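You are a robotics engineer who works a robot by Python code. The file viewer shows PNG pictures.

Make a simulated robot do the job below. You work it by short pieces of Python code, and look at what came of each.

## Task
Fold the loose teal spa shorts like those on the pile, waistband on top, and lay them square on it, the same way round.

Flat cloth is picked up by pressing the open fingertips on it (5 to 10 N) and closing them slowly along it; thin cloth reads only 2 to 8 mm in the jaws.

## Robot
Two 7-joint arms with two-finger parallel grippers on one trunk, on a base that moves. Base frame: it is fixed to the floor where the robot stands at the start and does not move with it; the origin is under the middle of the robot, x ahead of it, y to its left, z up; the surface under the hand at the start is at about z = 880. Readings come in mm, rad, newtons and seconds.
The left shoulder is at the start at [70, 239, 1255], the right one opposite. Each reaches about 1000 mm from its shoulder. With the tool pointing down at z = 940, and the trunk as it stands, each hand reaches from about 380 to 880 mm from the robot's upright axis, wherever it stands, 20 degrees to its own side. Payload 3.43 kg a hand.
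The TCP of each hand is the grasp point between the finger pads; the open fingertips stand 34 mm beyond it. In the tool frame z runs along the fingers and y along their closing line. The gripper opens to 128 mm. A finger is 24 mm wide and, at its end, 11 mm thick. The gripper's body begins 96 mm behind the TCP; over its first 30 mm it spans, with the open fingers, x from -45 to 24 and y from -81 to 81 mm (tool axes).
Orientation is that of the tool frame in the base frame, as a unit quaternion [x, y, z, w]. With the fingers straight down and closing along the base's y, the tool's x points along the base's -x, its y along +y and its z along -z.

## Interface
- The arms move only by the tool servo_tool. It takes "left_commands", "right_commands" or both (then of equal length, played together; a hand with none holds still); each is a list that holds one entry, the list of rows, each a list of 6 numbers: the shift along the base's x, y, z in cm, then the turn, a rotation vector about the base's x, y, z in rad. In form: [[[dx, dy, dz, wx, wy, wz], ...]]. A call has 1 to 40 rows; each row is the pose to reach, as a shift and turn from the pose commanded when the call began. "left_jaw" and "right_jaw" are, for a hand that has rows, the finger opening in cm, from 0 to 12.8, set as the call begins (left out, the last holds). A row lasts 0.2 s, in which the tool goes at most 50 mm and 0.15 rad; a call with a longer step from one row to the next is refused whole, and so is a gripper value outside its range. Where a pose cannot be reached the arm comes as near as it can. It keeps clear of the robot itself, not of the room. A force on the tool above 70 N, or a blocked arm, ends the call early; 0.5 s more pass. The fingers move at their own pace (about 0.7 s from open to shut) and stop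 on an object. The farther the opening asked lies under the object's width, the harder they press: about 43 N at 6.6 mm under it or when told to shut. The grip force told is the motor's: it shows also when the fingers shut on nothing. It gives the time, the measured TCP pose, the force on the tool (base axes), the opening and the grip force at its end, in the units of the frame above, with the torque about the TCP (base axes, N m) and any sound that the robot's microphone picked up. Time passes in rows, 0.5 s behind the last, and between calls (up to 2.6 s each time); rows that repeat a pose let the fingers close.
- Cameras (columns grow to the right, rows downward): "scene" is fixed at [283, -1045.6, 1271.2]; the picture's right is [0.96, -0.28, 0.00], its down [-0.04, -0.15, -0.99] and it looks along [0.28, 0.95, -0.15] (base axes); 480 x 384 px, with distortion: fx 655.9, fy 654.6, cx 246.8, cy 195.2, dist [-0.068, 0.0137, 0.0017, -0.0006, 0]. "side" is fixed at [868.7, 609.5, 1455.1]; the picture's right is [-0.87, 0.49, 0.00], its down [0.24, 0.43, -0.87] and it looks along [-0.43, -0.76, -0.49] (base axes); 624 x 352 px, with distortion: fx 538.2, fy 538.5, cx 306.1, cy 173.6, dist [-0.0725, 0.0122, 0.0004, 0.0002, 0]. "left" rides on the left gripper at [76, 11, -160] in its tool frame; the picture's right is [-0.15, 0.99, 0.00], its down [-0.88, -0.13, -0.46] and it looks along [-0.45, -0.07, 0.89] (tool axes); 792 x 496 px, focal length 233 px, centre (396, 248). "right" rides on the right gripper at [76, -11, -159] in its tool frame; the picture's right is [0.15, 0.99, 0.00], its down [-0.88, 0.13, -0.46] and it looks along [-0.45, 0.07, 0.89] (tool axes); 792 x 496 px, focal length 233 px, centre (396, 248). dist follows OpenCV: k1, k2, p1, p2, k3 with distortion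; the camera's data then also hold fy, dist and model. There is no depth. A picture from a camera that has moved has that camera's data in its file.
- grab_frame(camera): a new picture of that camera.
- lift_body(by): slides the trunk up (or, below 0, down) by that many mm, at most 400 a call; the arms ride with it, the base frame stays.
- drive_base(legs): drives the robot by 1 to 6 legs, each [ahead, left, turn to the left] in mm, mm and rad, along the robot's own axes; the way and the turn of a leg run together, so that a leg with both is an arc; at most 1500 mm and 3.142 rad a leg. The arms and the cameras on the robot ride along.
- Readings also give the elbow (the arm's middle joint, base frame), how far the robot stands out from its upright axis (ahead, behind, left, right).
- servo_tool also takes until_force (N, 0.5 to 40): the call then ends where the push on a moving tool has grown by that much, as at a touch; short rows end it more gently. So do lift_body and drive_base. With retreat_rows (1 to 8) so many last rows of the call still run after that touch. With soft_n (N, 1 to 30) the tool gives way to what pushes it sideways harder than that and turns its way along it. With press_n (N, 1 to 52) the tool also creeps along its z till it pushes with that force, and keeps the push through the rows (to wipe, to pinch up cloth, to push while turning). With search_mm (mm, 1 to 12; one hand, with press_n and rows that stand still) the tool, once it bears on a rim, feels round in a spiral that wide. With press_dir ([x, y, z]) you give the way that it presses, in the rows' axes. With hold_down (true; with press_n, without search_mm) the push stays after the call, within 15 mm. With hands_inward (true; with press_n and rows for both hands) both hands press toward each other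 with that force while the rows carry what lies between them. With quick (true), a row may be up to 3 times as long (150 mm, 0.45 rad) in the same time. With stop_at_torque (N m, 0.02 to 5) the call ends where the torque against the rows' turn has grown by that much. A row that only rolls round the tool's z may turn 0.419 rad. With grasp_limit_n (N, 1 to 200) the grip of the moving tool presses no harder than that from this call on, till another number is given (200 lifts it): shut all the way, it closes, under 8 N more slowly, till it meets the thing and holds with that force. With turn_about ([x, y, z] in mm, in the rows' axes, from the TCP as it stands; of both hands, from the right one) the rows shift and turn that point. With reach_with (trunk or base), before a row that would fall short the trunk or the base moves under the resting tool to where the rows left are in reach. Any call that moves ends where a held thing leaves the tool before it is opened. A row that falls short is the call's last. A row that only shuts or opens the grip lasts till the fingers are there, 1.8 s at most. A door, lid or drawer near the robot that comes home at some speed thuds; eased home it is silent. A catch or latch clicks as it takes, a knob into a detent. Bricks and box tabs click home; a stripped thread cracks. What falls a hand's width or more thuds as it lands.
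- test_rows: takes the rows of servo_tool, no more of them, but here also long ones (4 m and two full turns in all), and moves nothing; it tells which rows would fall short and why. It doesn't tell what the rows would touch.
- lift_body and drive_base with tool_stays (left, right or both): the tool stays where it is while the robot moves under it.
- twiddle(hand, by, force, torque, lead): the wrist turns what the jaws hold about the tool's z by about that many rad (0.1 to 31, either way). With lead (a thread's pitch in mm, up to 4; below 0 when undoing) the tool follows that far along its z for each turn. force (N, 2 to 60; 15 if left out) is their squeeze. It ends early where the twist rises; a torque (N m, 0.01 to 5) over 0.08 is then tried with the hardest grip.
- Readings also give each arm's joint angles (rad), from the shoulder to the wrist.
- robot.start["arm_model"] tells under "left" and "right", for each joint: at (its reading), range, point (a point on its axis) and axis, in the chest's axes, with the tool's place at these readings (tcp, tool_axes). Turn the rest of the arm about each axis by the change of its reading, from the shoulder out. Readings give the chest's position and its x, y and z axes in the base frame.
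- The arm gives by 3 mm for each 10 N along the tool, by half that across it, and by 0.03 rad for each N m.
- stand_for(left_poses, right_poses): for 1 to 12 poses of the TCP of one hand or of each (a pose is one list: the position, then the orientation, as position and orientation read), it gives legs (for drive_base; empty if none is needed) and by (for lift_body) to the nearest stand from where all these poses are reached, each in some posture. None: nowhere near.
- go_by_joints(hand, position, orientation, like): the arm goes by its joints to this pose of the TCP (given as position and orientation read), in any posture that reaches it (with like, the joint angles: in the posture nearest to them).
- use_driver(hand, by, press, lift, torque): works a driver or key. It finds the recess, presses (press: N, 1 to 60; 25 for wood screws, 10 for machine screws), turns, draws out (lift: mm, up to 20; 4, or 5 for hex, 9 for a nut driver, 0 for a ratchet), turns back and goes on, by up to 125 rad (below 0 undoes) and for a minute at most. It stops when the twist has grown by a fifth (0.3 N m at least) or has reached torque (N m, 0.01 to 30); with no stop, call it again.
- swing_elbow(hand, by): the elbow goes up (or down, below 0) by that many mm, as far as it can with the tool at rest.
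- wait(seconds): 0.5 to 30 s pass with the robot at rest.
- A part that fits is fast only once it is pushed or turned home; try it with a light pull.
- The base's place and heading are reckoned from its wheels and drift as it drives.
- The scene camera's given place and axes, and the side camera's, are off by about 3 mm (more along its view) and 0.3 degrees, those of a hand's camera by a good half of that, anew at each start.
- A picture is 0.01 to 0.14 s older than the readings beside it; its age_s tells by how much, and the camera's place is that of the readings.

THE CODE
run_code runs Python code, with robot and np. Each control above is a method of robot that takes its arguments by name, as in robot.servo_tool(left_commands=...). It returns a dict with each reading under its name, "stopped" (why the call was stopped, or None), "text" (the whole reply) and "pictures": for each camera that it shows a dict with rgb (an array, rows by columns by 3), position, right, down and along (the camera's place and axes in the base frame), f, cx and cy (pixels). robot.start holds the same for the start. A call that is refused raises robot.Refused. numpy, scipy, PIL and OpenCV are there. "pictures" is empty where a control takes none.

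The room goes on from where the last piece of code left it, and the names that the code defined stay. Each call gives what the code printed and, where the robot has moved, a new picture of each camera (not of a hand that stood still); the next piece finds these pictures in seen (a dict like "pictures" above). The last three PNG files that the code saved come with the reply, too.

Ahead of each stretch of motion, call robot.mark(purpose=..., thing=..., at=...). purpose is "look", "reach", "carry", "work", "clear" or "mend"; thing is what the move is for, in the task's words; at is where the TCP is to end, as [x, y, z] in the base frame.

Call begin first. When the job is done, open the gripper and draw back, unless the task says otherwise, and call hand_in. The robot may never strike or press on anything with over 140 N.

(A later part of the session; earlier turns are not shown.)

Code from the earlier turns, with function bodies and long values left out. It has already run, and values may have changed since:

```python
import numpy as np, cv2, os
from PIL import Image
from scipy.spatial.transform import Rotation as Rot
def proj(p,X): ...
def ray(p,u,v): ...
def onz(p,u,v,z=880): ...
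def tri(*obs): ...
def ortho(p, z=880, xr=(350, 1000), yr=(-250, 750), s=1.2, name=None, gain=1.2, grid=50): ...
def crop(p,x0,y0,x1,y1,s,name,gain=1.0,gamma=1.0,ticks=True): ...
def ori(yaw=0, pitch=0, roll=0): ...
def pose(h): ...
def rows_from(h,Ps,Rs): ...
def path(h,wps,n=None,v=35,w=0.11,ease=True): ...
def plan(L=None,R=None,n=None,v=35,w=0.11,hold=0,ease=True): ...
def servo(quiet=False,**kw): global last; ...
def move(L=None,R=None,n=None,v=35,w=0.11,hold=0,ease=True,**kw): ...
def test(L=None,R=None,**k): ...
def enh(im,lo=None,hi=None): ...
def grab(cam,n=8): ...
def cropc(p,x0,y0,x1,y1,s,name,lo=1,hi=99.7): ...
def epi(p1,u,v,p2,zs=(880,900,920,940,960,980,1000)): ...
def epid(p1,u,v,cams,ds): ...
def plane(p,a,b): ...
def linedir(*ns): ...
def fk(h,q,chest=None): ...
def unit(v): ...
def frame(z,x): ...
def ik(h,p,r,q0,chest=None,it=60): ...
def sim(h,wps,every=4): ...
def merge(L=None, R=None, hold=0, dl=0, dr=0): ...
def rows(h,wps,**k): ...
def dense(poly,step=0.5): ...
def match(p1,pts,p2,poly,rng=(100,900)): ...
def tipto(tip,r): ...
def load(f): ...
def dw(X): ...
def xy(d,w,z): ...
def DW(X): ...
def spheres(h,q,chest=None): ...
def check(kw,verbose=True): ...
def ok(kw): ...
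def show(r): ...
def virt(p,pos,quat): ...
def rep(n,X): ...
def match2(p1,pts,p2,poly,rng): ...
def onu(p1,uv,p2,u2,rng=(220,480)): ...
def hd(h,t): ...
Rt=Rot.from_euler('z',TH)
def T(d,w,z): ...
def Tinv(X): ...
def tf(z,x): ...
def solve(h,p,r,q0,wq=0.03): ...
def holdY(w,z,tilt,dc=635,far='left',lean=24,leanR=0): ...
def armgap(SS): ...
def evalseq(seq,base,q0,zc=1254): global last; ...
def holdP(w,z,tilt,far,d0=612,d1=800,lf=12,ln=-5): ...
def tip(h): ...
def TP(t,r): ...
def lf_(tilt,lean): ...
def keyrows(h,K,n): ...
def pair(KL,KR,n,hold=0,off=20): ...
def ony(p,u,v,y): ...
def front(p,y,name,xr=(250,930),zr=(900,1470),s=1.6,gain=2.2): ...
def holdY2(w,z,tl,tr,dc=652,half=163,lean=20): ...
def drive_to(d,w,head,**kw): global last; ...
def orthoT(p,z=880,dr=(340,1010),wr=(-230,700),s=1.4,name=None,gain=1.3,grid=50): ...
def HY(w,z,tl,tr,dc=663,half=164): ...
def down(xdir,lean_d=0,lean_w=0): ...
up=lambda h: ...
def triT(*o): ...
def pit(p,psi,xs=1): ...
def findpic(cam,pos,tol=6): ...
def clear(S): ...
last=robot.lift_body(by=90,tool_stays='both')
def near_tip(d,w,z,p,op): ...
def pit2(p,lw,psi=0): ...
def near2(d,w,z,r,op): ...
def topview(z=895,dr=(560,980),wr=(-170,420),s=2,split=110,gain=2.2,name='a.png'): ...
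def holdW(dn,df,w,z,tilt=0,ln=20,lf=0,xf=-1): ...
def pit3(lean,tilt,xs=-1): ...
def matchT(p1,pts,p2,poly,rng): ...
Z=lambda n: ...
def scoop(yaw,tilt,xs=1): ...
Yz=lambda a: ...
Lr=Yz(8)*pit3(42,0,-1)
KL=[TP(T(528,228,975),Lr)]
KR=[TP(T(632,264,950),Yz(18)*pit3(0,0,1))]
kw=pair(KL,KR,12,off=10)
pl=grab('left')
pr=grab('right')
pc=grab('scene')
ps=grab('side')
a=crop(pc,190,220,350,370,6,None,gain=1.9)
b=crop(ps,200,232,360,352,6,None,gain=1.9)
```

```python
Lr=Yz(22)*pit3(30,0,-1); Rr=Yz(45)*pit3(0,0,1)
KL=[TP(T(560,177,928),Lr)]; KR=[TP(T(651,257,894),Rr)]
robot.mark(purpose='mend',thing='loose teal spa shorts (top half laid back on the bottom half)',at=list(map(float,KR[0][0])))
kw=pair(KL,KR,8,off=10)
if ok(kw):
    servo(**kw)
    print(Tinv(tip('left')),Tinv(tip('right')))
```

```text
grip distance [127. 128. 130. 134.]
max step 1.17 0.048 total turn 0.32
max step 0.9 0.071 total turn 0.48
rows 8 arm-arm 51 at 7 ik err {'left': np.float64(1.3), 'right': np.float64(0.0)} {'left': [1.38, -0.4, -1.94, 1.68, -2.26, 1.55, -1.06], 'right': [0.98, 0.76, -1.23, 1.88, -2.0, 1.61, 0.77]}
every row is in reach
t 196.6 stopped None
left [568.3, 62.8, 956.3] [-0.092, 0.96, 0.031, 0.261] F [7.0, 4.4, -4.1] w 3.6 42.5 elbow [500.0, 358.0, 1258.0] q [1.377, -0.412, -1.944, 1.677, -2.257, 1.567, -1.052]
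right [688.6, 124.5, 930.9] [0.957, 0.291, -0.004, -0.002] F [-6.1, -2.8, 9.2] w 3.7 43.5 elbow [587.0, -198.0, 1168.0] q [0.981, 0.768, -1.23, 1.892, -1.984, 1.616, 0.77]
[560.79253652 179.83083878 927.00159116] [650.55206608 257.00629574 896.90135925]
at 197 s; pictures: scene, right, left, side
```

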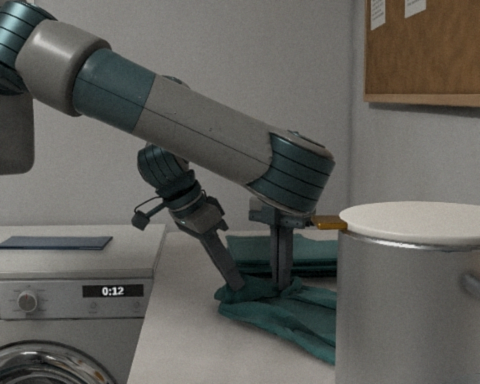

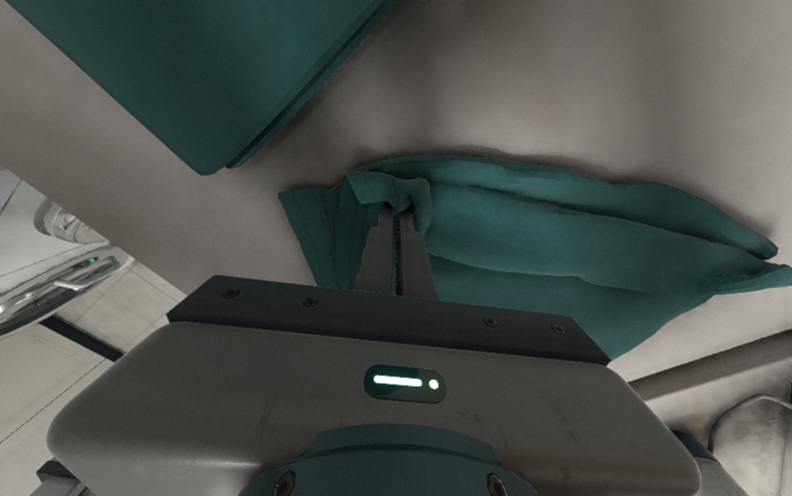

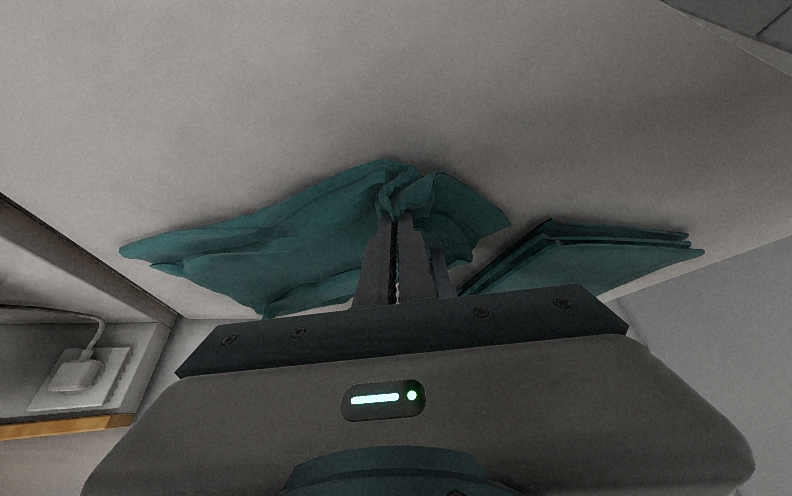

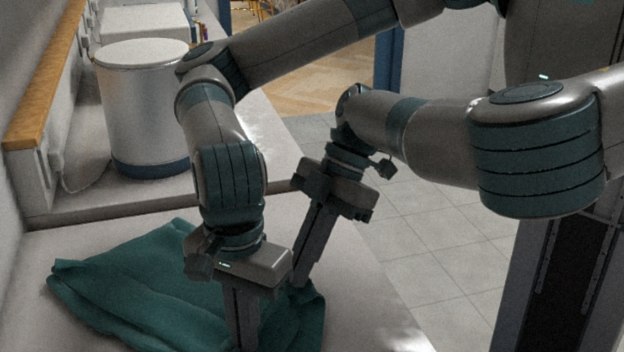

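```python
Rr=Yz(47)*pit3(0,0,1)
n_=np.array([-0.73,0.68,0]); b=np.array([650,257,897.])
W=[TP(T(*(b+n_*12+[0,0,3])),Rr),TP(T(*(b+n_*28+[0,0,8])),Rr),TP(T(*(b+n_*52+[0,0,45])),Rr)]
robot.mark(purpose='mend',thing='loose teal spa shorts (let go of the top half to grip both halves)',at=list(map(float,W[-1][0])))
rr=rows('right',W[:2],n=4,ease=False)
p0,r0=pose('right')
rr+=rows_from('right',np.array([W[1][0]+(W[2][0]-W[1][0])*s for s in(0.3,0.7,1)]),Rot.concatenate([Rr]*3))
kw=merge(R=rr)
if ok(kw):
    servo(**kw,right_jaw=4.5)
    print(Tinv(tip('left')),Tinv(tip('right')))
```

```text
rows 7 arm-arm 33 at 6 ik err {'left': 0, 'right': np.float64(0.0)} {'left': [1.38, -0.41, -1.94, 1.68, -2.26, 1.57, -1.05], 'right': [1.04, 0.69, -1.22, 1.97, -1.95, 1.72, 0.88]}
every row is in reach
t 198.5 stopped None
left [566.3, 60.8, 957.7] [-0.09, 0.961, 0.029, 0.26] F [0.6, 1.0, -1.0] w 3.6 42.8 elbow [500.0, 357.0, 1258.0] q [1.381, -0.414, -1.941, 1.682, -2.255, 1.566, -1.052]
right [658.4, 167.4, 973.3] [0.952, 0.305, 0.004, 0.002] F [0.4, 0.2, -0.2] w 45.4 0.2 elbow [604.0, -164.0, 1173.0] q [1.035, 0.691, -1.222, 1.993, -1.962, 1.724, 0.899]
[559.21152456 177.2984081  928.35369947] [613.13921851 293.17910042 939.30136089]
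at 199 s; pictures: scene, right, side
```

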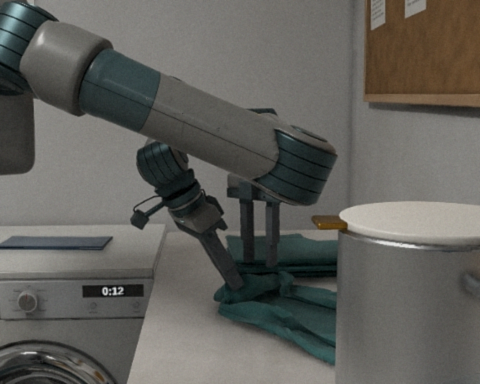

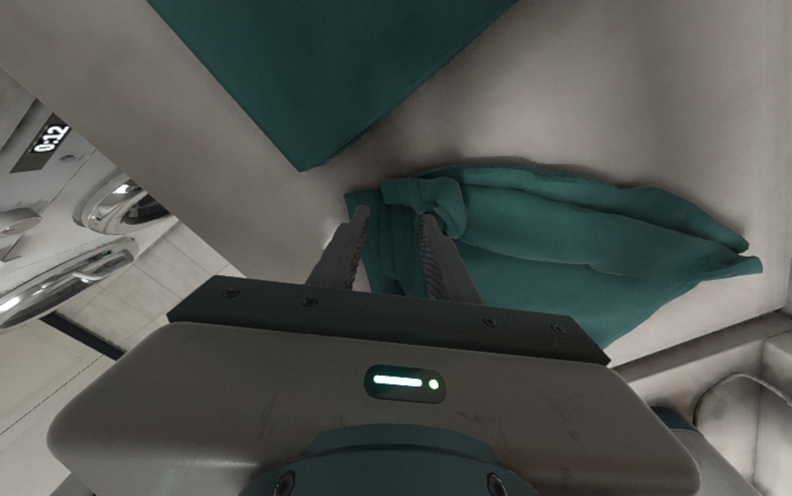

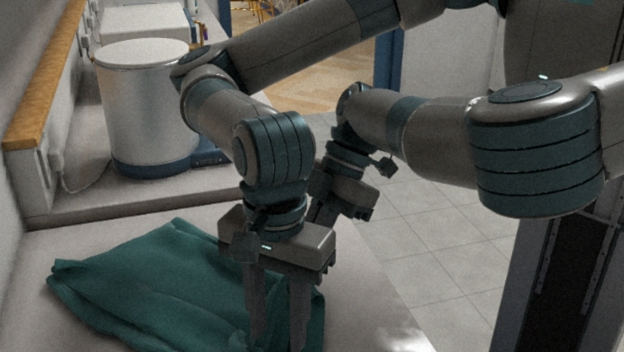

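```python
pl=grab('left',12);pr=grab('right',12);pc=grab('scene');ps=grab('side')
a=crop(pl,350,140,530,290,6,None,gain=2.3);b=crop(pr,320,150,500,310,6,None,gain=2.4)
Image.fromarray(np.vstack([a,b])).save('a.png')
a=crop(pc,200,240,350,350,7,None,gain=1.9); b=crop(ps,200,260,350,352,7,None,gain=1.9)
Image.fromarray(np.vstack([a,b])).save('b.png')
b1=orthoT(pr,z=886,dr=(490,740),wr=(170,390),s=3,grid=25,gain=2.4);b2=orthoT(pl,z=886,dr=(490,740),wr=(170,390),s=3,grid=25,gain=2.3)
Image.fromarray(np.hstack([b1,b2])).save('c.png')
```

```text
at 199 s; pictures: a.png, b.png, c.png
```

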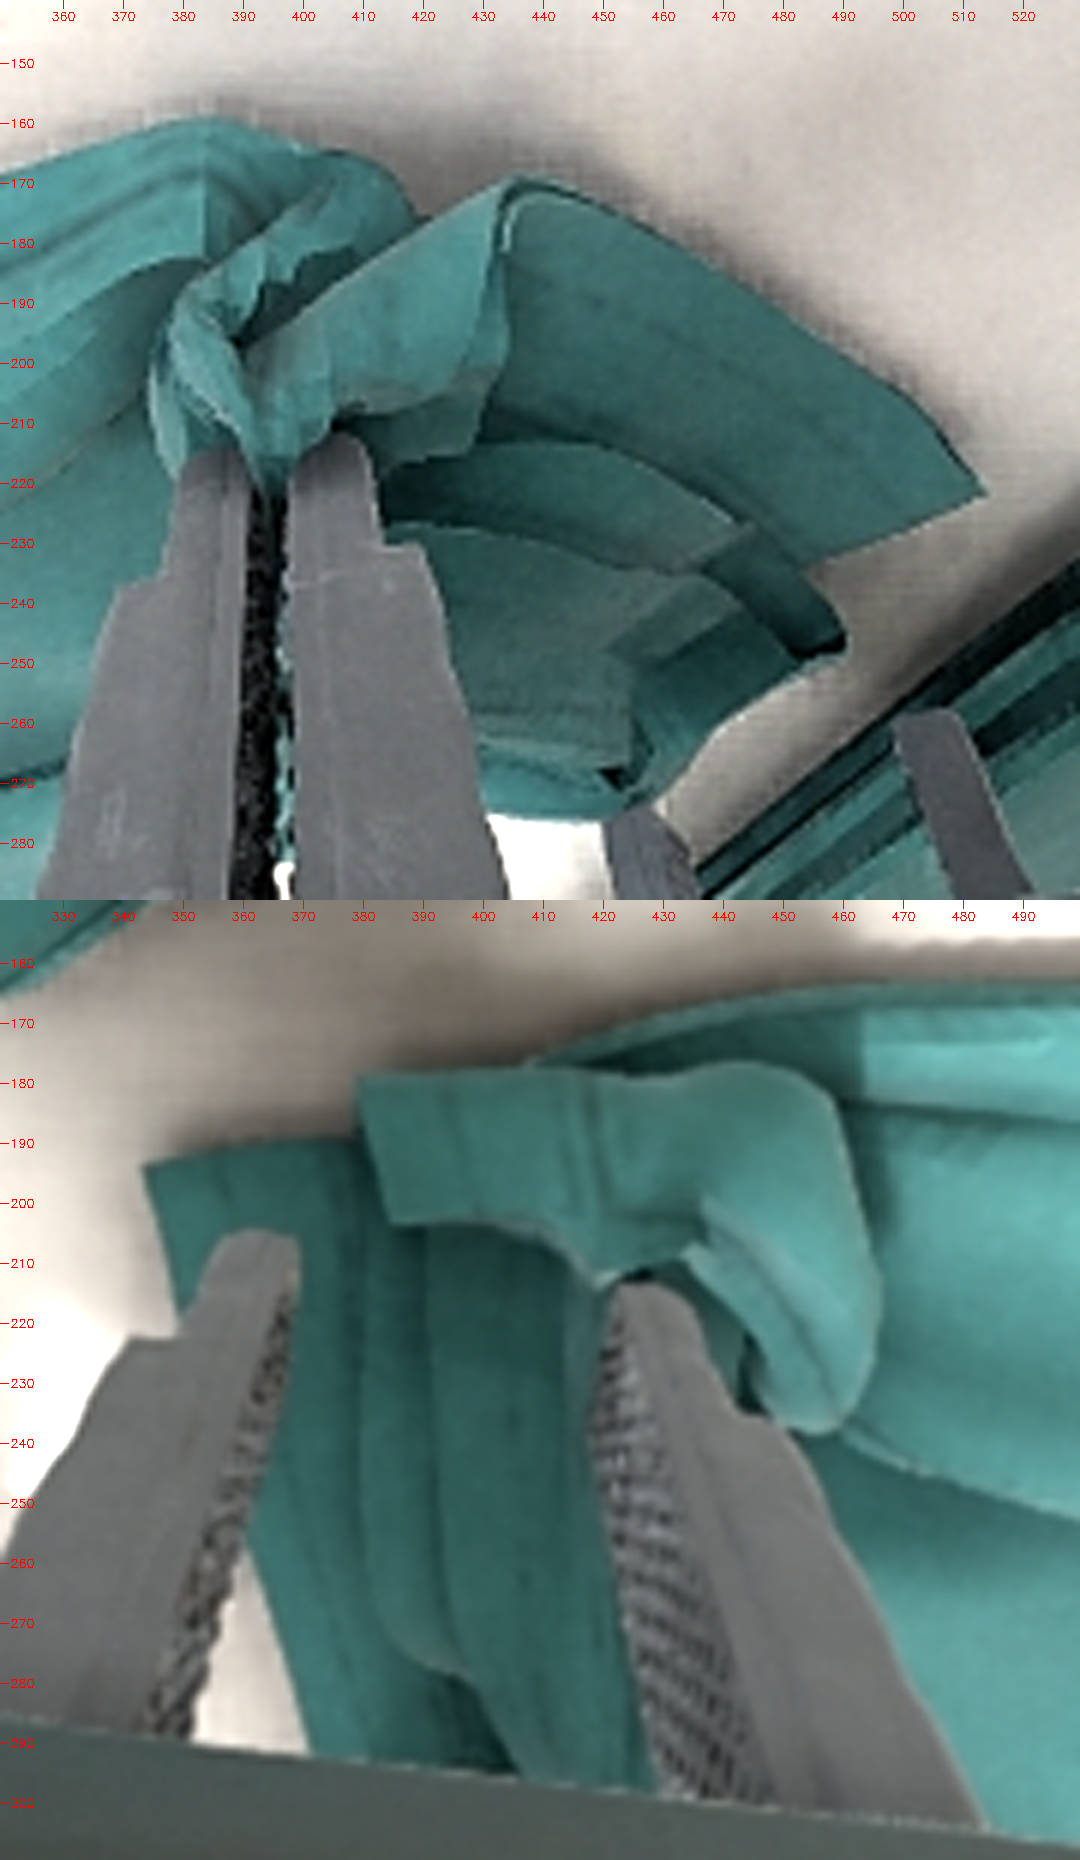

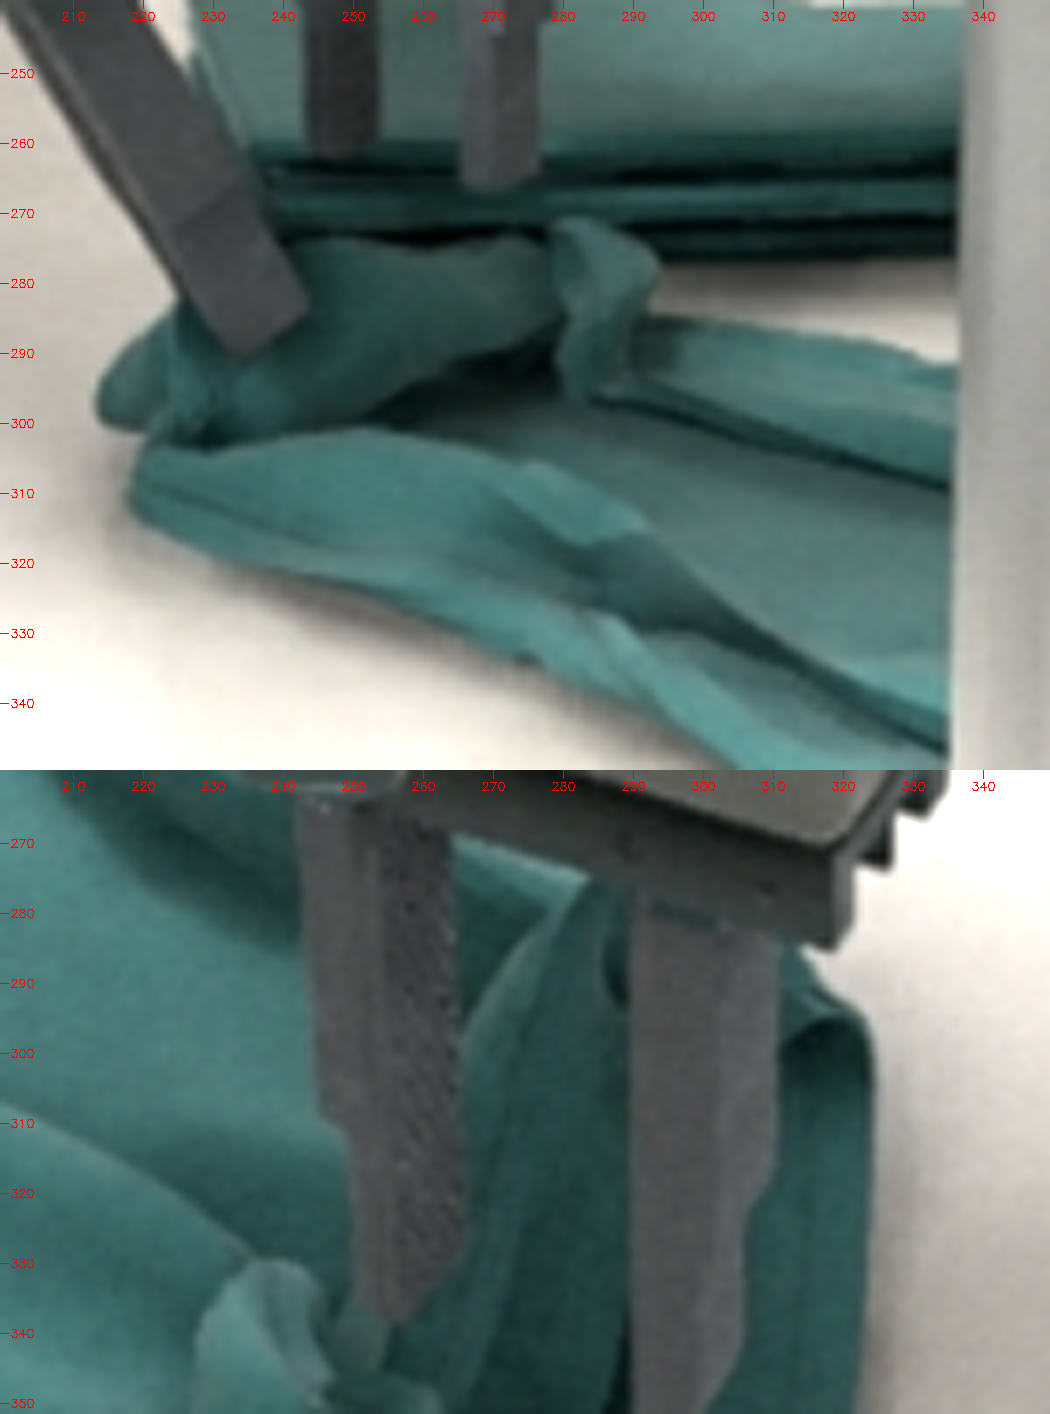

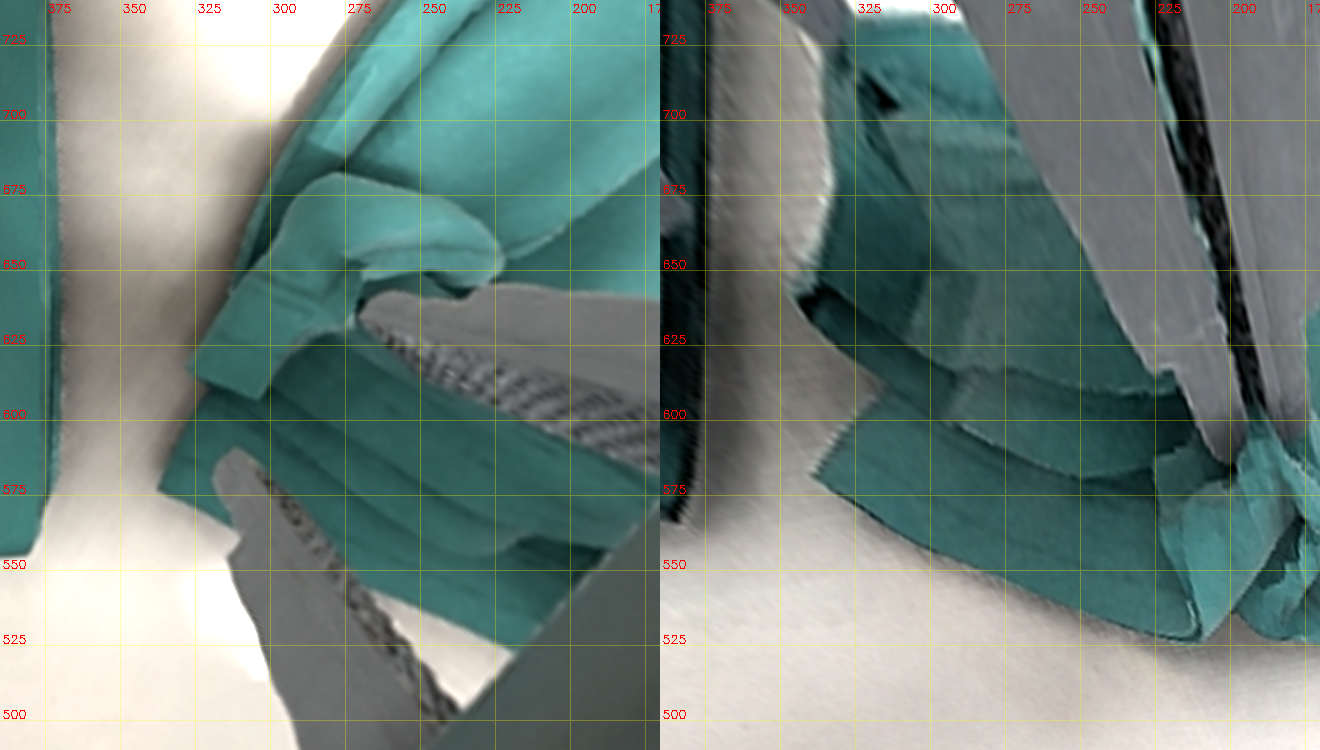

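```python
def curve_tri(pa,A,pb,B,nb=30):
    BB=np.vstack([np.linspace(B[i],B[i+1],nb) for i in range(len(B)-1)])
    out=[]
    for u,v in A:
        o,d=ray(pa,u,v); pts=o+d*np.arange(120,420,0.5)[:,None]; uv=proj(pb,pts)
        D=np.linalg.norm(uv[:,None]-BB[None],axis=2).min(1); i=D.argmin()
        print((u,v),Tinv(pts[i]).round(),D[i].round(1),uv[i].round()); out.append(Tinv(pts[i]))
    return np.array(out)
print('B corner',triT((pl,514,222),(pr,343,194)))
print(triT((pl,490,247),(pr,385,203)),triT((pl,490,247),(pr,379,179)),triT((pl,474,227),(pr,379,179)))
print('A2 edge'); E2=curve_tri(pr,[(380,205),(380,220),(379.5,240),(380,260),(385,272),(395,278)],pl,[(430,213),(448,213.5),(462,219),(472,226),(482,235),(490,246)])
print('A1 edge'); E1=curve_tri(pr,[(391,206),(391,220),(391.5,240),(393,260),(398,279),(405,293)],pl,[(413,227),(430,227.5),(445,231),(458,235),(467,236),(476,242),(484,250)])
print('B edge'); EB=curve_tri(pr,[(345,200),(348,215),(361,255),(366,272),(371,290)],pl,[(437,170),(450,174),(470,186),(490,199),(502,208),(514,222)])
print(Tinv(pl['position']),Tinv(pr['position']))
```

```text
B corner (array([578.2, 337.3, 888.7]), [1.0, 1.0])
(array([609.5, 311.7, 908.8]), [3.5, 3.5]) (array([620.2, 328.6, 898.3]), [1.6, 1.6]) (array([618.6, 320.2, 864.2]), [7.4, 7.4])
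A2 edge
(380, 205) [604. 308. 899.] 0.0 [485. 239.]
(380, 220) [595. 295. 898.] 0.2 [480. 233.]
(379.5, 240) [582. 278. 903.] 0.2 [474. 228.]
(380, 260) [569. 259. 907.] 0.2 [466. 222.]
(385, 272) [563. 243. 905.] 0.2 [454. 216.]
(395, 278) [566. 227. 901.] 0.3 [438. 213.]
A1 edge
(391, 206) [613. 301. 898.] 0.1 [476. 242.]
(391, 220) [605. 289. 901.] 0.1 [472. 239.]
(391.5, 240) [593. 272. 906.] 0.1 [465. 236.]
(393, 260) [583. 254. 914.] 0.2 [457. 235.]
(398, 279) [574. 233. 917.] 0.1 [442. 230.]
(405, 293) [571. 213. 919.] 0.2 [426. 228.]
B edge
(345, 200) [576. 332. 890.] 0.1 [513. 221.]
(348, 215) [567. 317. 888.] 0.2 [507. 214.]
(361, 255) [545. 269. 884.] 0.1 [480. 192.]
(366, 272) [536. 247. 886.] 0.1 [466. 184.]
(371, 290) [526. 223. 889.] 0.2 [449. 174.]
[ 404.70753662  126.24824672 1058.        ] [ 655.54078004  356.56277947 1132.8       ]
at 199 s; pictures: none, as the robot has not moved
```

```python
C0=np.array([578.,337.,0]); uu=np.array([0.437,0.9,0]); nn=np.array([-0.9,0.437,0])
loc=lambda u,n,z:T(*(C0+u*uu+n*nn+[0,0,z]))
def toloc(X):
    x=Tinv(X); return np.array([(x-C0)@uu,(x-C0)@nn,x[2]]).round(1)
Rr=scoop(62,4.5)
W=[TP(loc(-36,-44,912),Rr),TP(loc(-36,-38,900),Rr),TP(loc(-36,-33,890),Rr)]
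robot.mark(purpose='reach',thing='loose teal spa shorts (both waistband corners)',at=list(map(float,W[-1][0])))
kw=plan(R=W,n=8,hold=1)
if ok(kw):
    servo(**kw,right_jaw=4.2)
    print(toloc(tip('right')),last['right_ft_torque'])
```

```text
rows 9 arm-arm 18 at 7 ik err {'left': 0, 'right': np.float64(0.0)} {'left': [1.38, -0.41, -1.94, 1.68, -2.26, 1.57, -1.05], 'right': [1.0, 0.66, -1.34, 2.0, -2.09, 1.68, 0.7]}
every row is in reach
t 200.7 stopped None
left [565.9, 60.9, 957.5] [-0.09, 0.961, 0.029, 0.26] F [1.0, 1.5, -1.4] w 3.6 43.3 elbow [500.0, 357.0, 1258.0] q [1.379, -0.414, -1.941, 1.682, -2.255, 1.566, -1.051]
right [635.4, 170.5, 923.5] [0.902, 0.43, 0.017, 0.035] F [0.1, -0.3, 0.6] w 42.3 0.2 elbow [598.0, -155.0, 1153.0] q [0.993, 0.661, -1.335, 2.016, -2.098, 1.691, 0.707]
[-35.7 -32.9 889.6] [-0.07, 0.0, -0.02]
at 201 s; pictures: scene, right, side
```

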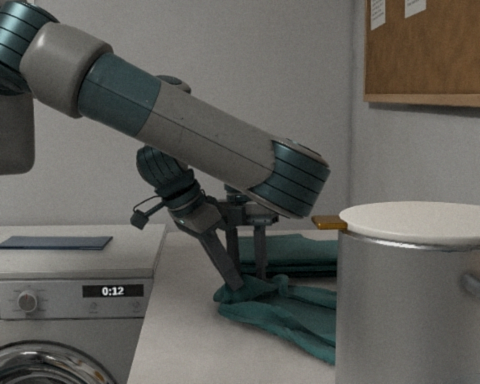

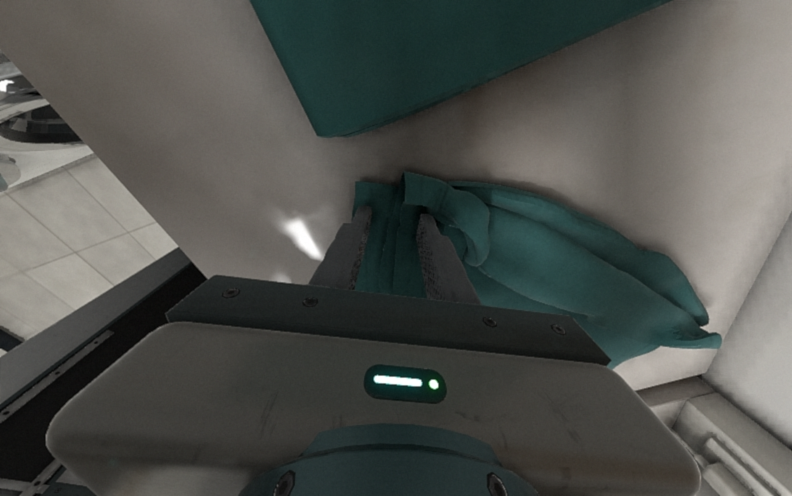

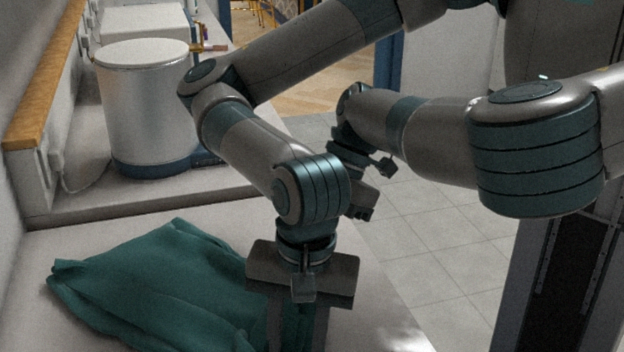

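```python
pl=grab('left',12);pr=grab('right',12)
a=crop(pl,380,150,540,290,6,None,gain=2.3);b=crop(pr,330,160,490,300,6,None,gain=2.5)
Image.fromarray(np.vstack([a,b])).save('a.png')
def orthoL(p,z,ur=(-110,40),nr=(-110,30),s=6,gain=2.4):
    us=np.arange(ur[1],ur[0],-1/s); ns=np.arange(nr[1],nr[0],-1/s); N,U=np.meshgrid(ns,us)
    X=(C0+U[...,None]*uu+N[...,None]*nn+[0,0,z])@Rt.as_matrix().T
    uv=proj(p,X).astype(np.float32)
    im=np.clip(cv2.remap(p['rgb'].astype(np.float32),uv[...,0],uv[...,1],cv2.INTER_CUBIC)*gain,0,255).astype(np.uint8)
    for x in range(ur[0],ur[1],10):
        r_=int((ur[1]-x)*s); cv2.line(im,(0,r_),(12,r_),(255,0,0),1); cv2.putText(im,str(x),(14,r_+4),0,0.4,(255,0,0),1)
    for y in range(nr[0],nr[1],10):
        c=int((nr[1]-y)*s); cv2.line(im,(c,0),(c,12),(255,0,0),1); cv2.putText(im,str(y),(c-10,24),0,0.4,(255,0,0),1)
    return im
Image.fromarray(np.hstack([orthoL(pr,887,s=5),orthoL(pl,887,s=5)])).save('b.png')
```

```text
at 201 s; pictures: a.png, b.png
```

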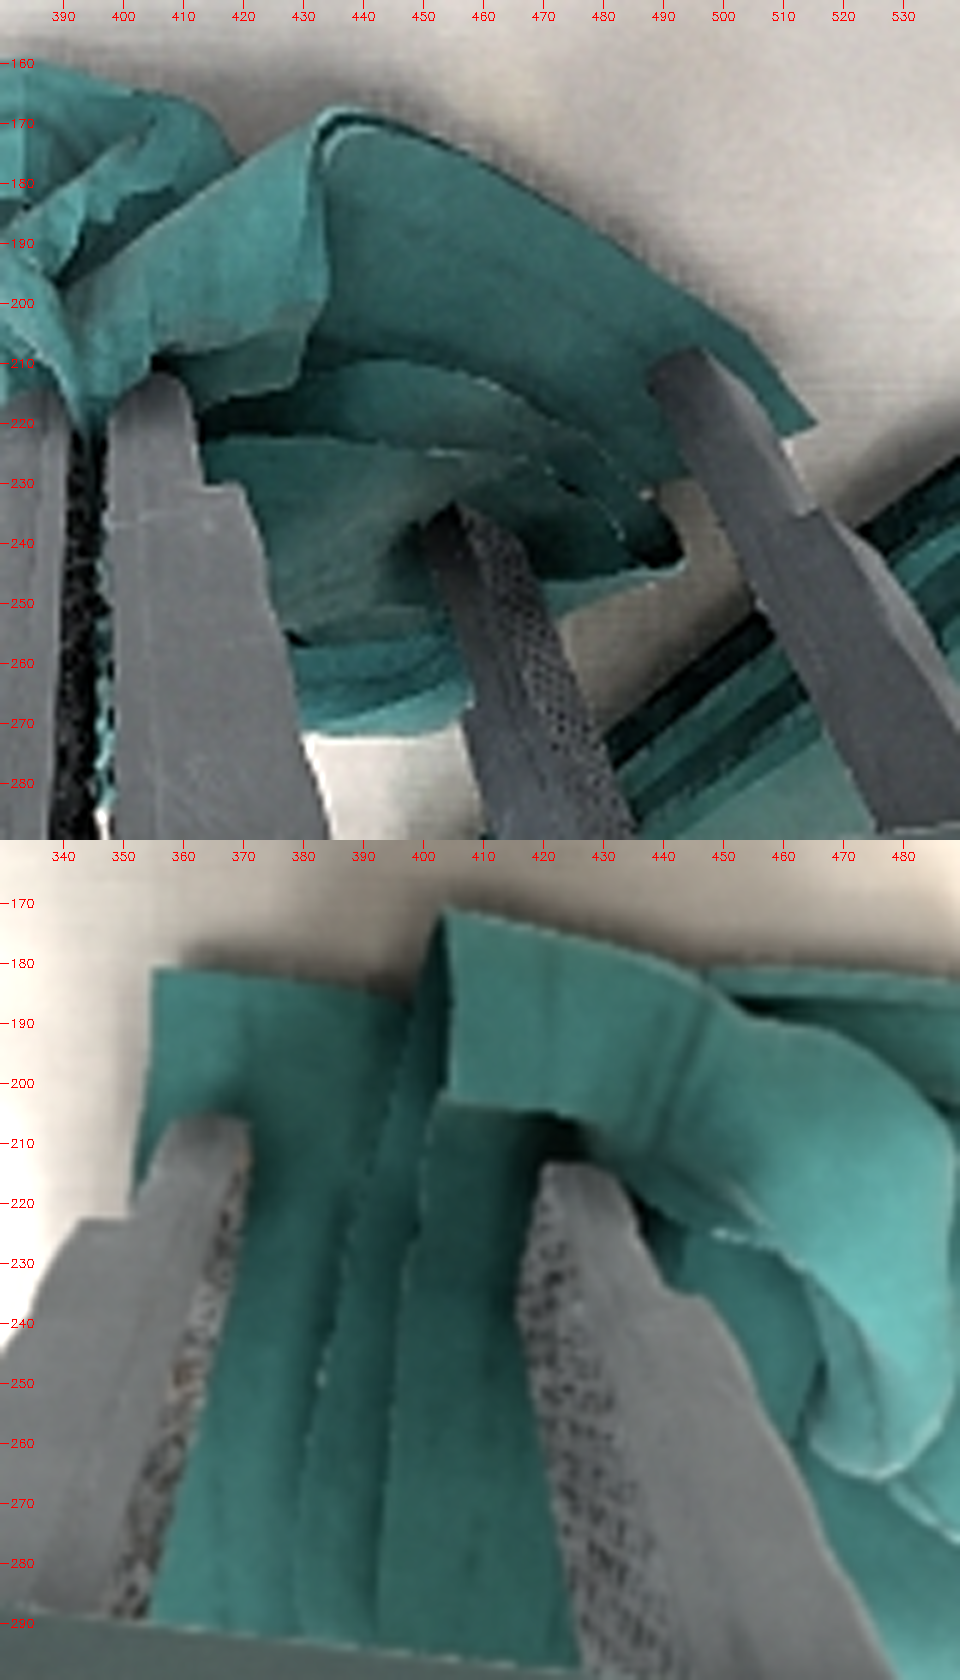

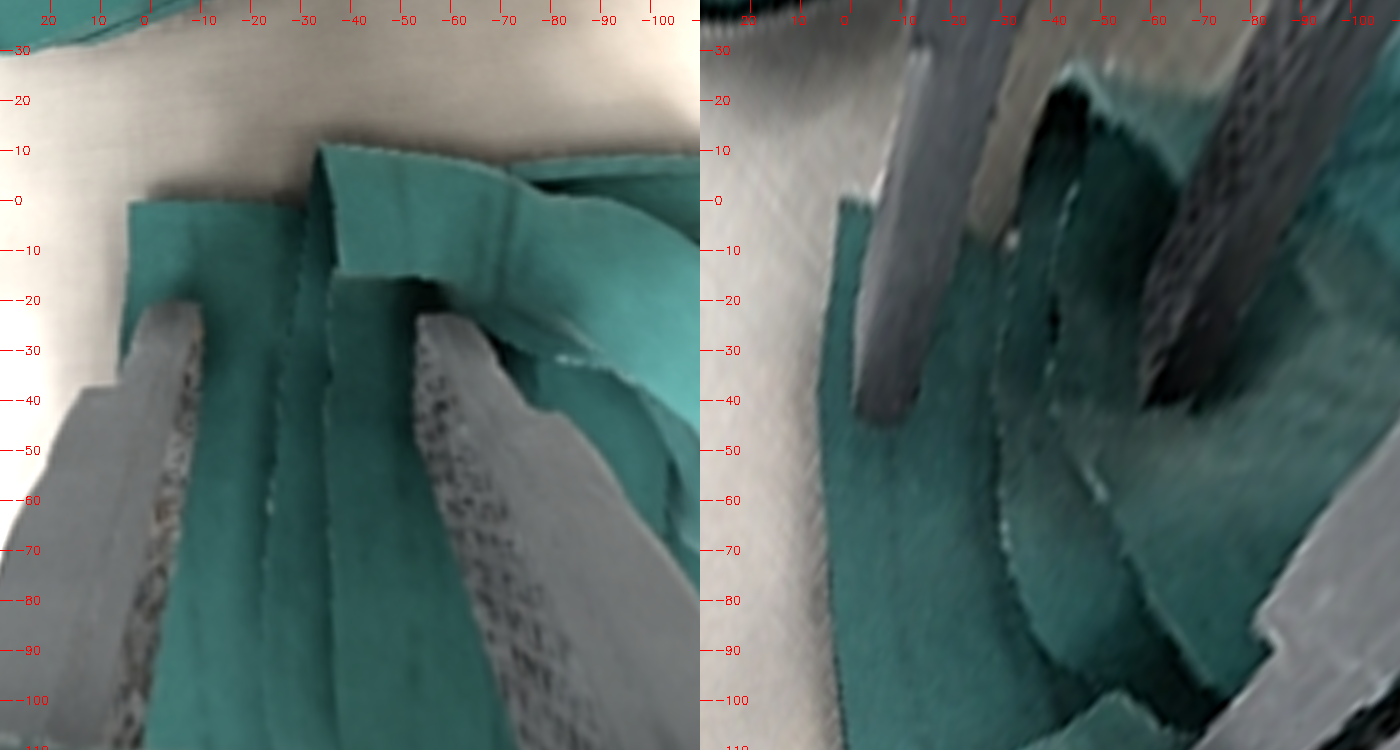

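```python
print(last['trunk travel left (down, up)'],last['stands out'])
q0={h:np.array(last[h+'_joint angles']) for h in('left','right')}
def aim(beta,pitch,roll=0,up=1):
    # tool points along heading beta (table frame), pitched down; closing horizontal at roll 0; camera (x) up for up=1
    b=np.radians(beta);p=np.radians(pitch)
    z=np.array([np.cos(b)*np.cos(p),np.sin(b)*np.cos(p),-np.sin(p)]); x=np.array([np.cos(b)*np.sin(p),np.sin(b)*np.sin(p),np.cos(p)])*up
    return tf(z,x)*Rot.from_euler('z',roll,degrees=True)
print('R takes corners, L holds fold')
for beta in(-26,-5):
    for pitch in(10,30,45):
        seq=[(f'b{beta} p{pitch}',{'left':(T(620,170,1130),Yz(45)*pit3(0,0,-1)),'right':(T(600,215,985),aim(beta,pitch))})]
        evalseq(seq,(59,199,18.56),q0,1342)
print('L takes corners, R holds fold')
for beta in(-45,-26):
    for pitch in(10,30,45):
      for up in(1,-1):
        seq=[(f'b{beta} p{pitch} {up}',{'right':(T(620,170,1130),Yz(-26)*pit3(0,20,1)),'left':(T(600,215,985),aim(beta,pitch,0,up))})]
        evalseq(seq,(59,199,18.56),q0,1342)
```

```text
[-822.0, 118.0] [590.0, 300.0, 320.0, 560.0]
R takes corners, L holds fold
b-26 p10: l q[1.7, -0.4, -1.6, 1.3, -1.4, 1.5, -1.3] e17/0.04 board276 | r q[1.6, -0.0, -2.5, 2.0, -2.0, 2.0, 3.0] e67/0.26 pile45 | arms -50 hands 139
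b-26 p30: l q[1.7, -0.4, -1.6, 1.3, -1.4, 1.5, -1.3] e17/0.04 board276 | r q[1.6, 0.3, -2.3, 2.2, -2.1, 2.0, 3.0] e33/0.13 pile99 | arms -90 hands 69
b-26 p45: l q[1.7, -0.4, -1.6, 1.3, -1.4, 1.5, -1.3] e17/0.04 board276 | r q[1.5, 0.4, -2.1, 2.3, -2.1, 2.0, 3.0] e3/0.01 pile134 | arms -69 hands 42
b-5 p10: l q[1.7, -0.4, -1.6, 1.3, -1.4, 1.5, -1.3] e17/0.04 board276 | r q[1.6, 0.1, -2.5, 2.3, -2.4, 2.0, 3.0] e65/0.30 pile91 | arms -92 hands 93
b-5 p30: l q[1.7, -0.4, -1.6, 1.3, -1.4, 1.5, -1.3] e17/0.04 board276 | r q[1.6, 0.3, -2.5, 2.4, -2.5, 2.0, 3.0] e21/0.08 pile132 | arms -76 hands 73
b-5 p45: l q[1.7, -0.4, -1.6, 1.3, -1.4, 1.5, -1.3] e17/0.04 board276 | r q[1.5, 0.5, -2.2, 2.5, -2.5, 2.0, 2.7] e10/0.02 pile146 | arms -32 hands 48
L takes corners, R holds fold
b-45 p10 1: r q[1.2, 1.2, -1.0, 2.4, -1.7, 1.5, 2.1] e0/0.00 cupboard81 | l q[0.3, 0.1, -0.9, 1.9, -2.3, 0.6, -0.5] e0/0.00 pile47 | arms 304 hands 221
b-45 p10 -1: r q[1.2, 1.2, -1.0, 2.4, -1.7, 1.5, 2.1] e0/0.00 cupboard81 | l q[0.7, 0.3, -1.4, 1.9, -2.8, 0.3, -2.7] e0/0.00 table30 | arms 304 hands 243
b-45 p30 1: r q[1.2, 1.2, -1.0, 2.4, -1.7, 1.5, 2.1] e0/0.00 cupboard81 | l q[0.5, 0.1, -1.0, 1.9, -2.5, 1.1, -0.1] e0/0.00 washer79 | arms 227 hands 149
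b-45 p30 -1: r q[1.2, 1.2, -1.0, 2.4, -1.7, 1.5, 2.1] e0/0.00 cupboard81 | l q[1.2, 0.2, -1.8, 1.9, -2.8, 0.6, -2.2] e0/0.00 table104 | arms 227 hands 193
b-45 p45 1: r q[1.2, 1.2, -1.0, 2.4, -1.7, 1.5, 2.1] e0/0.00 cupboard81 | l q[0.7, 0.0, -1.1, 1.9, -2.5, 1.3, 0.1] e0/0.00 table122 | arms 162 hands 95
b-45 p45 -1: r q[1.2, 1.2, -1.0, 2.4, -1.7, 1.5, 2.1] e0/0.00 cupboard81 | l q[1.7, -0.0, -2.2, 1.9, -2.7, 0.5, -1.7] e0/0.00 pile139 | arms 162 hands 149
b-26 p10 1: r q[1.2, 1.2, -1.0, 2.4, -1.7, 1.5, 2.1] e0/0.00 cupboard81 | l q[-0.1, -0.1, -0.7, 2.0, -2.7, 0.7, -0.5] e0/0.00 pile77 | arms 294 hands 214
b-26 p10 -1: r q[1.2, 1.2, -1.0, 2.4, -1.7, 1.5, 2.1] e0/0.00 cupboard81 | l q[1.8, -0.4, -2.2, 2.0, -2.8, 1.3, -1.0] e58/0.47 table152 | arms 160 hands 115
b-26 p30 1: r q[1.2, 1.2, -1.0, 2.4, -1.7, 1.5, 2.1] e0/0.00 cupboard81 | l q[0.4, 0.0, -1.0, 2.0, -2.8, 1.2, 0.2] e13/0.10 washer80 | arms 220 hands 145
b-26 p30 -1: r q[1.2, 1.2, -1.0, 2.4, -1.7, 1.5, 2.1] e0/0.00 cupboard81 | l q[0.4, 0.0, -1.0, 2.0, -2.8, 1.1, -3.0] e13/0.10 washer79 | arms 219 hands 179
b-26 p45 1: r q[1.2, 1.2, -1.0, 2.4, -1.7, 1.5, 2.1] e0/0.00 cupboard81 | l q[0.6, -0.0, -1.2, 2.0, -2.8, 1.5, 0.5] e0/0.00 table118 | arms 155 hands 89
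b-26 p45 -1: r q[1.2, 1.2, -1.0, 2.4, -1.7, 1.5, 2.1] e0/0.00 cupboard81 | l q[1.6, -0.1, -2.1, 2.0, -2.7, 0.9, -1.5] e0/0.00 pile146 | arms 155 hands 139
at 201 s; pictures: none, as the robot has not moved
```

```python
def matR(eu,ey,s): return tf(eu,s*np.array(ey,float))          # right hand: fingers along the waistband
def matL(eu,ey,s=-1): return tf(ey,s*np.array(eu,float))       # left hand: fingers across the waistband edge
U=lambda *a:unit(np.array(a,float))
def hang2(w,z,tilt,pitch=15,s=-1,dn=592,df=735,lean=0):
    t=np.radians(tilt); ey=np.array([0,np.sin(t),-np.cos(t)]); p=np.radians(pitch); l=np.radians(lean)
    zr=np.array([np.cos(p),0,0])+np.sin(p)*np.array([0,0,-1.])
    return {'right':(T(dn,w,z)-12*(Rt.apply(ey)),tf(zr,s*ey)),'left':(T(df,w,z),tf(ey*np.cos(l)+np.array([np.sin(l),0,0]),(-1,0,0)))}
for s in(1,-1):
    print('--- s',s)
    ey0=U(0.57,-0.82,0)
    seq=[('pinch',{'right':(T(442,250,886),tf((0,0,-1),s*ey0)),'left':(T(520,440,1030),tf(U(0.4,-0.6,-0.7),(-0.8,-0.57,0.3)))}),
         ('corner',{'right':(T(500,260,1040),matR(U(0.4,0.45,-0.8),U(0.5,-0.7,-0.4),s)),'left':(T(580,310,940),matL(U(0.4,0.45,-0.8),U(0.5,-0.7,-0.5)))}),
         ('mid',{'right':(T(545,270,1200),matR(U(0.8,0.3,-0.45),U(0.1,-0.5,-0.8),s)),'left':(T(670,305,1140),matL(U(0.8,0.3,-0.35),U(0.1,-0.5,-0.8)))}),
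         ('hang',hang2(300,1370,0,s=s)),('over',hang2(570,1370,0,s=s)),('turn',hang2(385,1170,0,s=s)),('end',hang2(610,945,-45,25,s=s))]
    evalseq(seq,(59,199,18.56),q0,1342)
```

```text
--- s 1
pinch: r q[0.6, 0.6, -1.1, 2.4, -2.3, 2.0, 2.9] e0/0.00 table103 | l q[1.2, 0.7, -1.4, 2.1, -1.7, 0.8, -1.6] e0/0.00 pile177 | arms 177 hands 164
corner: r q[0.7, 0.7, -0.9, 2.5, -2.3, 1.7, 3.0] e92/0.18 urn112 | l q[0.8, 0.4, -1.3, 1.8, -2.0, 0.6, -1.0] e0/0.00 table64 | arms 166 hands 90
mid: r q[0.6, 0.3, -0.2, 2.5, -2.8, 2.0, 3.0] e169/0.31 table64 | l q[1.4, 0.0, -1.2, 1.3, -1.5, 1.4, -1.9] e0/0.00 board240 | arms 111 hands 57
hang: r q[0.9, 0.0, 0.3, 2.5, -2.8, 2.0, 3.0] e176/0.69 table145 | l q[2.1, -0.4, -1.6, 0.6, -1.2, 1.7, -2.6] e37/0.10 board215 | arms 148 hands 68
over: r q[0.6, -0.3, 0.0, 2.3, -2.8, 1.5, 3.0] e155/1.03 table84 | l q[1.9, -0.1, -1.3, 0.5, -1.6, 1.9, -3.0] e31/0.08 board207 | arms 178 hands 163
turn: r q[-0.3, -0.4, 0.0, 2.5, -2.8, 0.5, 2.6] e114/0.65 table114 | l q[1.7, -0.3, -1.4, 0.7, -1.6, 1.7, -2.7] e0/0.00 board162 | arms 247 hands 259
end: r q[0.5, -0.4, -1.0, 1.2, -0.9, -1.7, 0.5] e0/0.00 table71 | l q[1.1, 0.2, -1.0, 0.8, -1.6, 1.5, -3.0] e74/0.27 pile107 | arms 7 hands 78
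--- s -1
pinch: r q[1.0, 0.7, -1.6, 2.4, -2.1, 1.6, 0.0] e0/0.00 table117 | l q[1.2, 0.7, -1.4, 2.1, -1.7, 0.8, -1.6] e0/0.00 pile177 | arms 177 hands 153
corner: r q[1.3, 0.9, -1.6, 2.5, -2.3, 1.4, 0.1] e92/0.18 urn115 | l q[0.8, 0.4, -1.3, 1.8, -2.0, 0.6, -1.0] e0/0.00 table64 | arms 157 hands 89
mid: r q[2.5, -0.3, -2.5, 2.5, -2.0, 1.2, 2.3] e99/0.24 pile308 | l q[1.4, 0.0, -1.2, 1.3, -1.5, 1.4, -1.9] e0/0.00 board240 | arms 89 hands 63
hang: r q[2.9, -0.1, -2.4, 2.5, -1.7, 1.3, 2.7] e12/0.03 table422 | l q[2.1, -0.4, -1.6, 0.6, -1.2, 1.7, -2.6] e37/0.10 board215 | arms 11 hands 124
over: r q[2.5, -0.4, -2.2, 1.7, -1.7, 1.5, 2.3] e0/0.00 table422 | l q[1.9, -0.1, -1.3, 0.5, -1.6, 1.9, -3.0] e31/0.08 board207 | arms -95 hands 138
turn: r q[2.0, -0.2, -2.3, 2.3, -2.0, 2.0, 3.0] e1/0.00 pile273 | l q[1.7, -0.3, -1.4, 0.7, -1.6, 1.7, -2.7] e0/0.00 board162 | arms 23 hands 178
end: r q[1.4, -0.4, -2.2, 1.2, -2.5, 1.8, 1.5] e0/0.00 table59 | l q[1.1, 0.2, -1.0, 0.8, -1.6, 1.5, -3.0] e74/0.27 pile107 | arms 5 hands 89
at 201 s; pictures: none, as the robot has not moved
```

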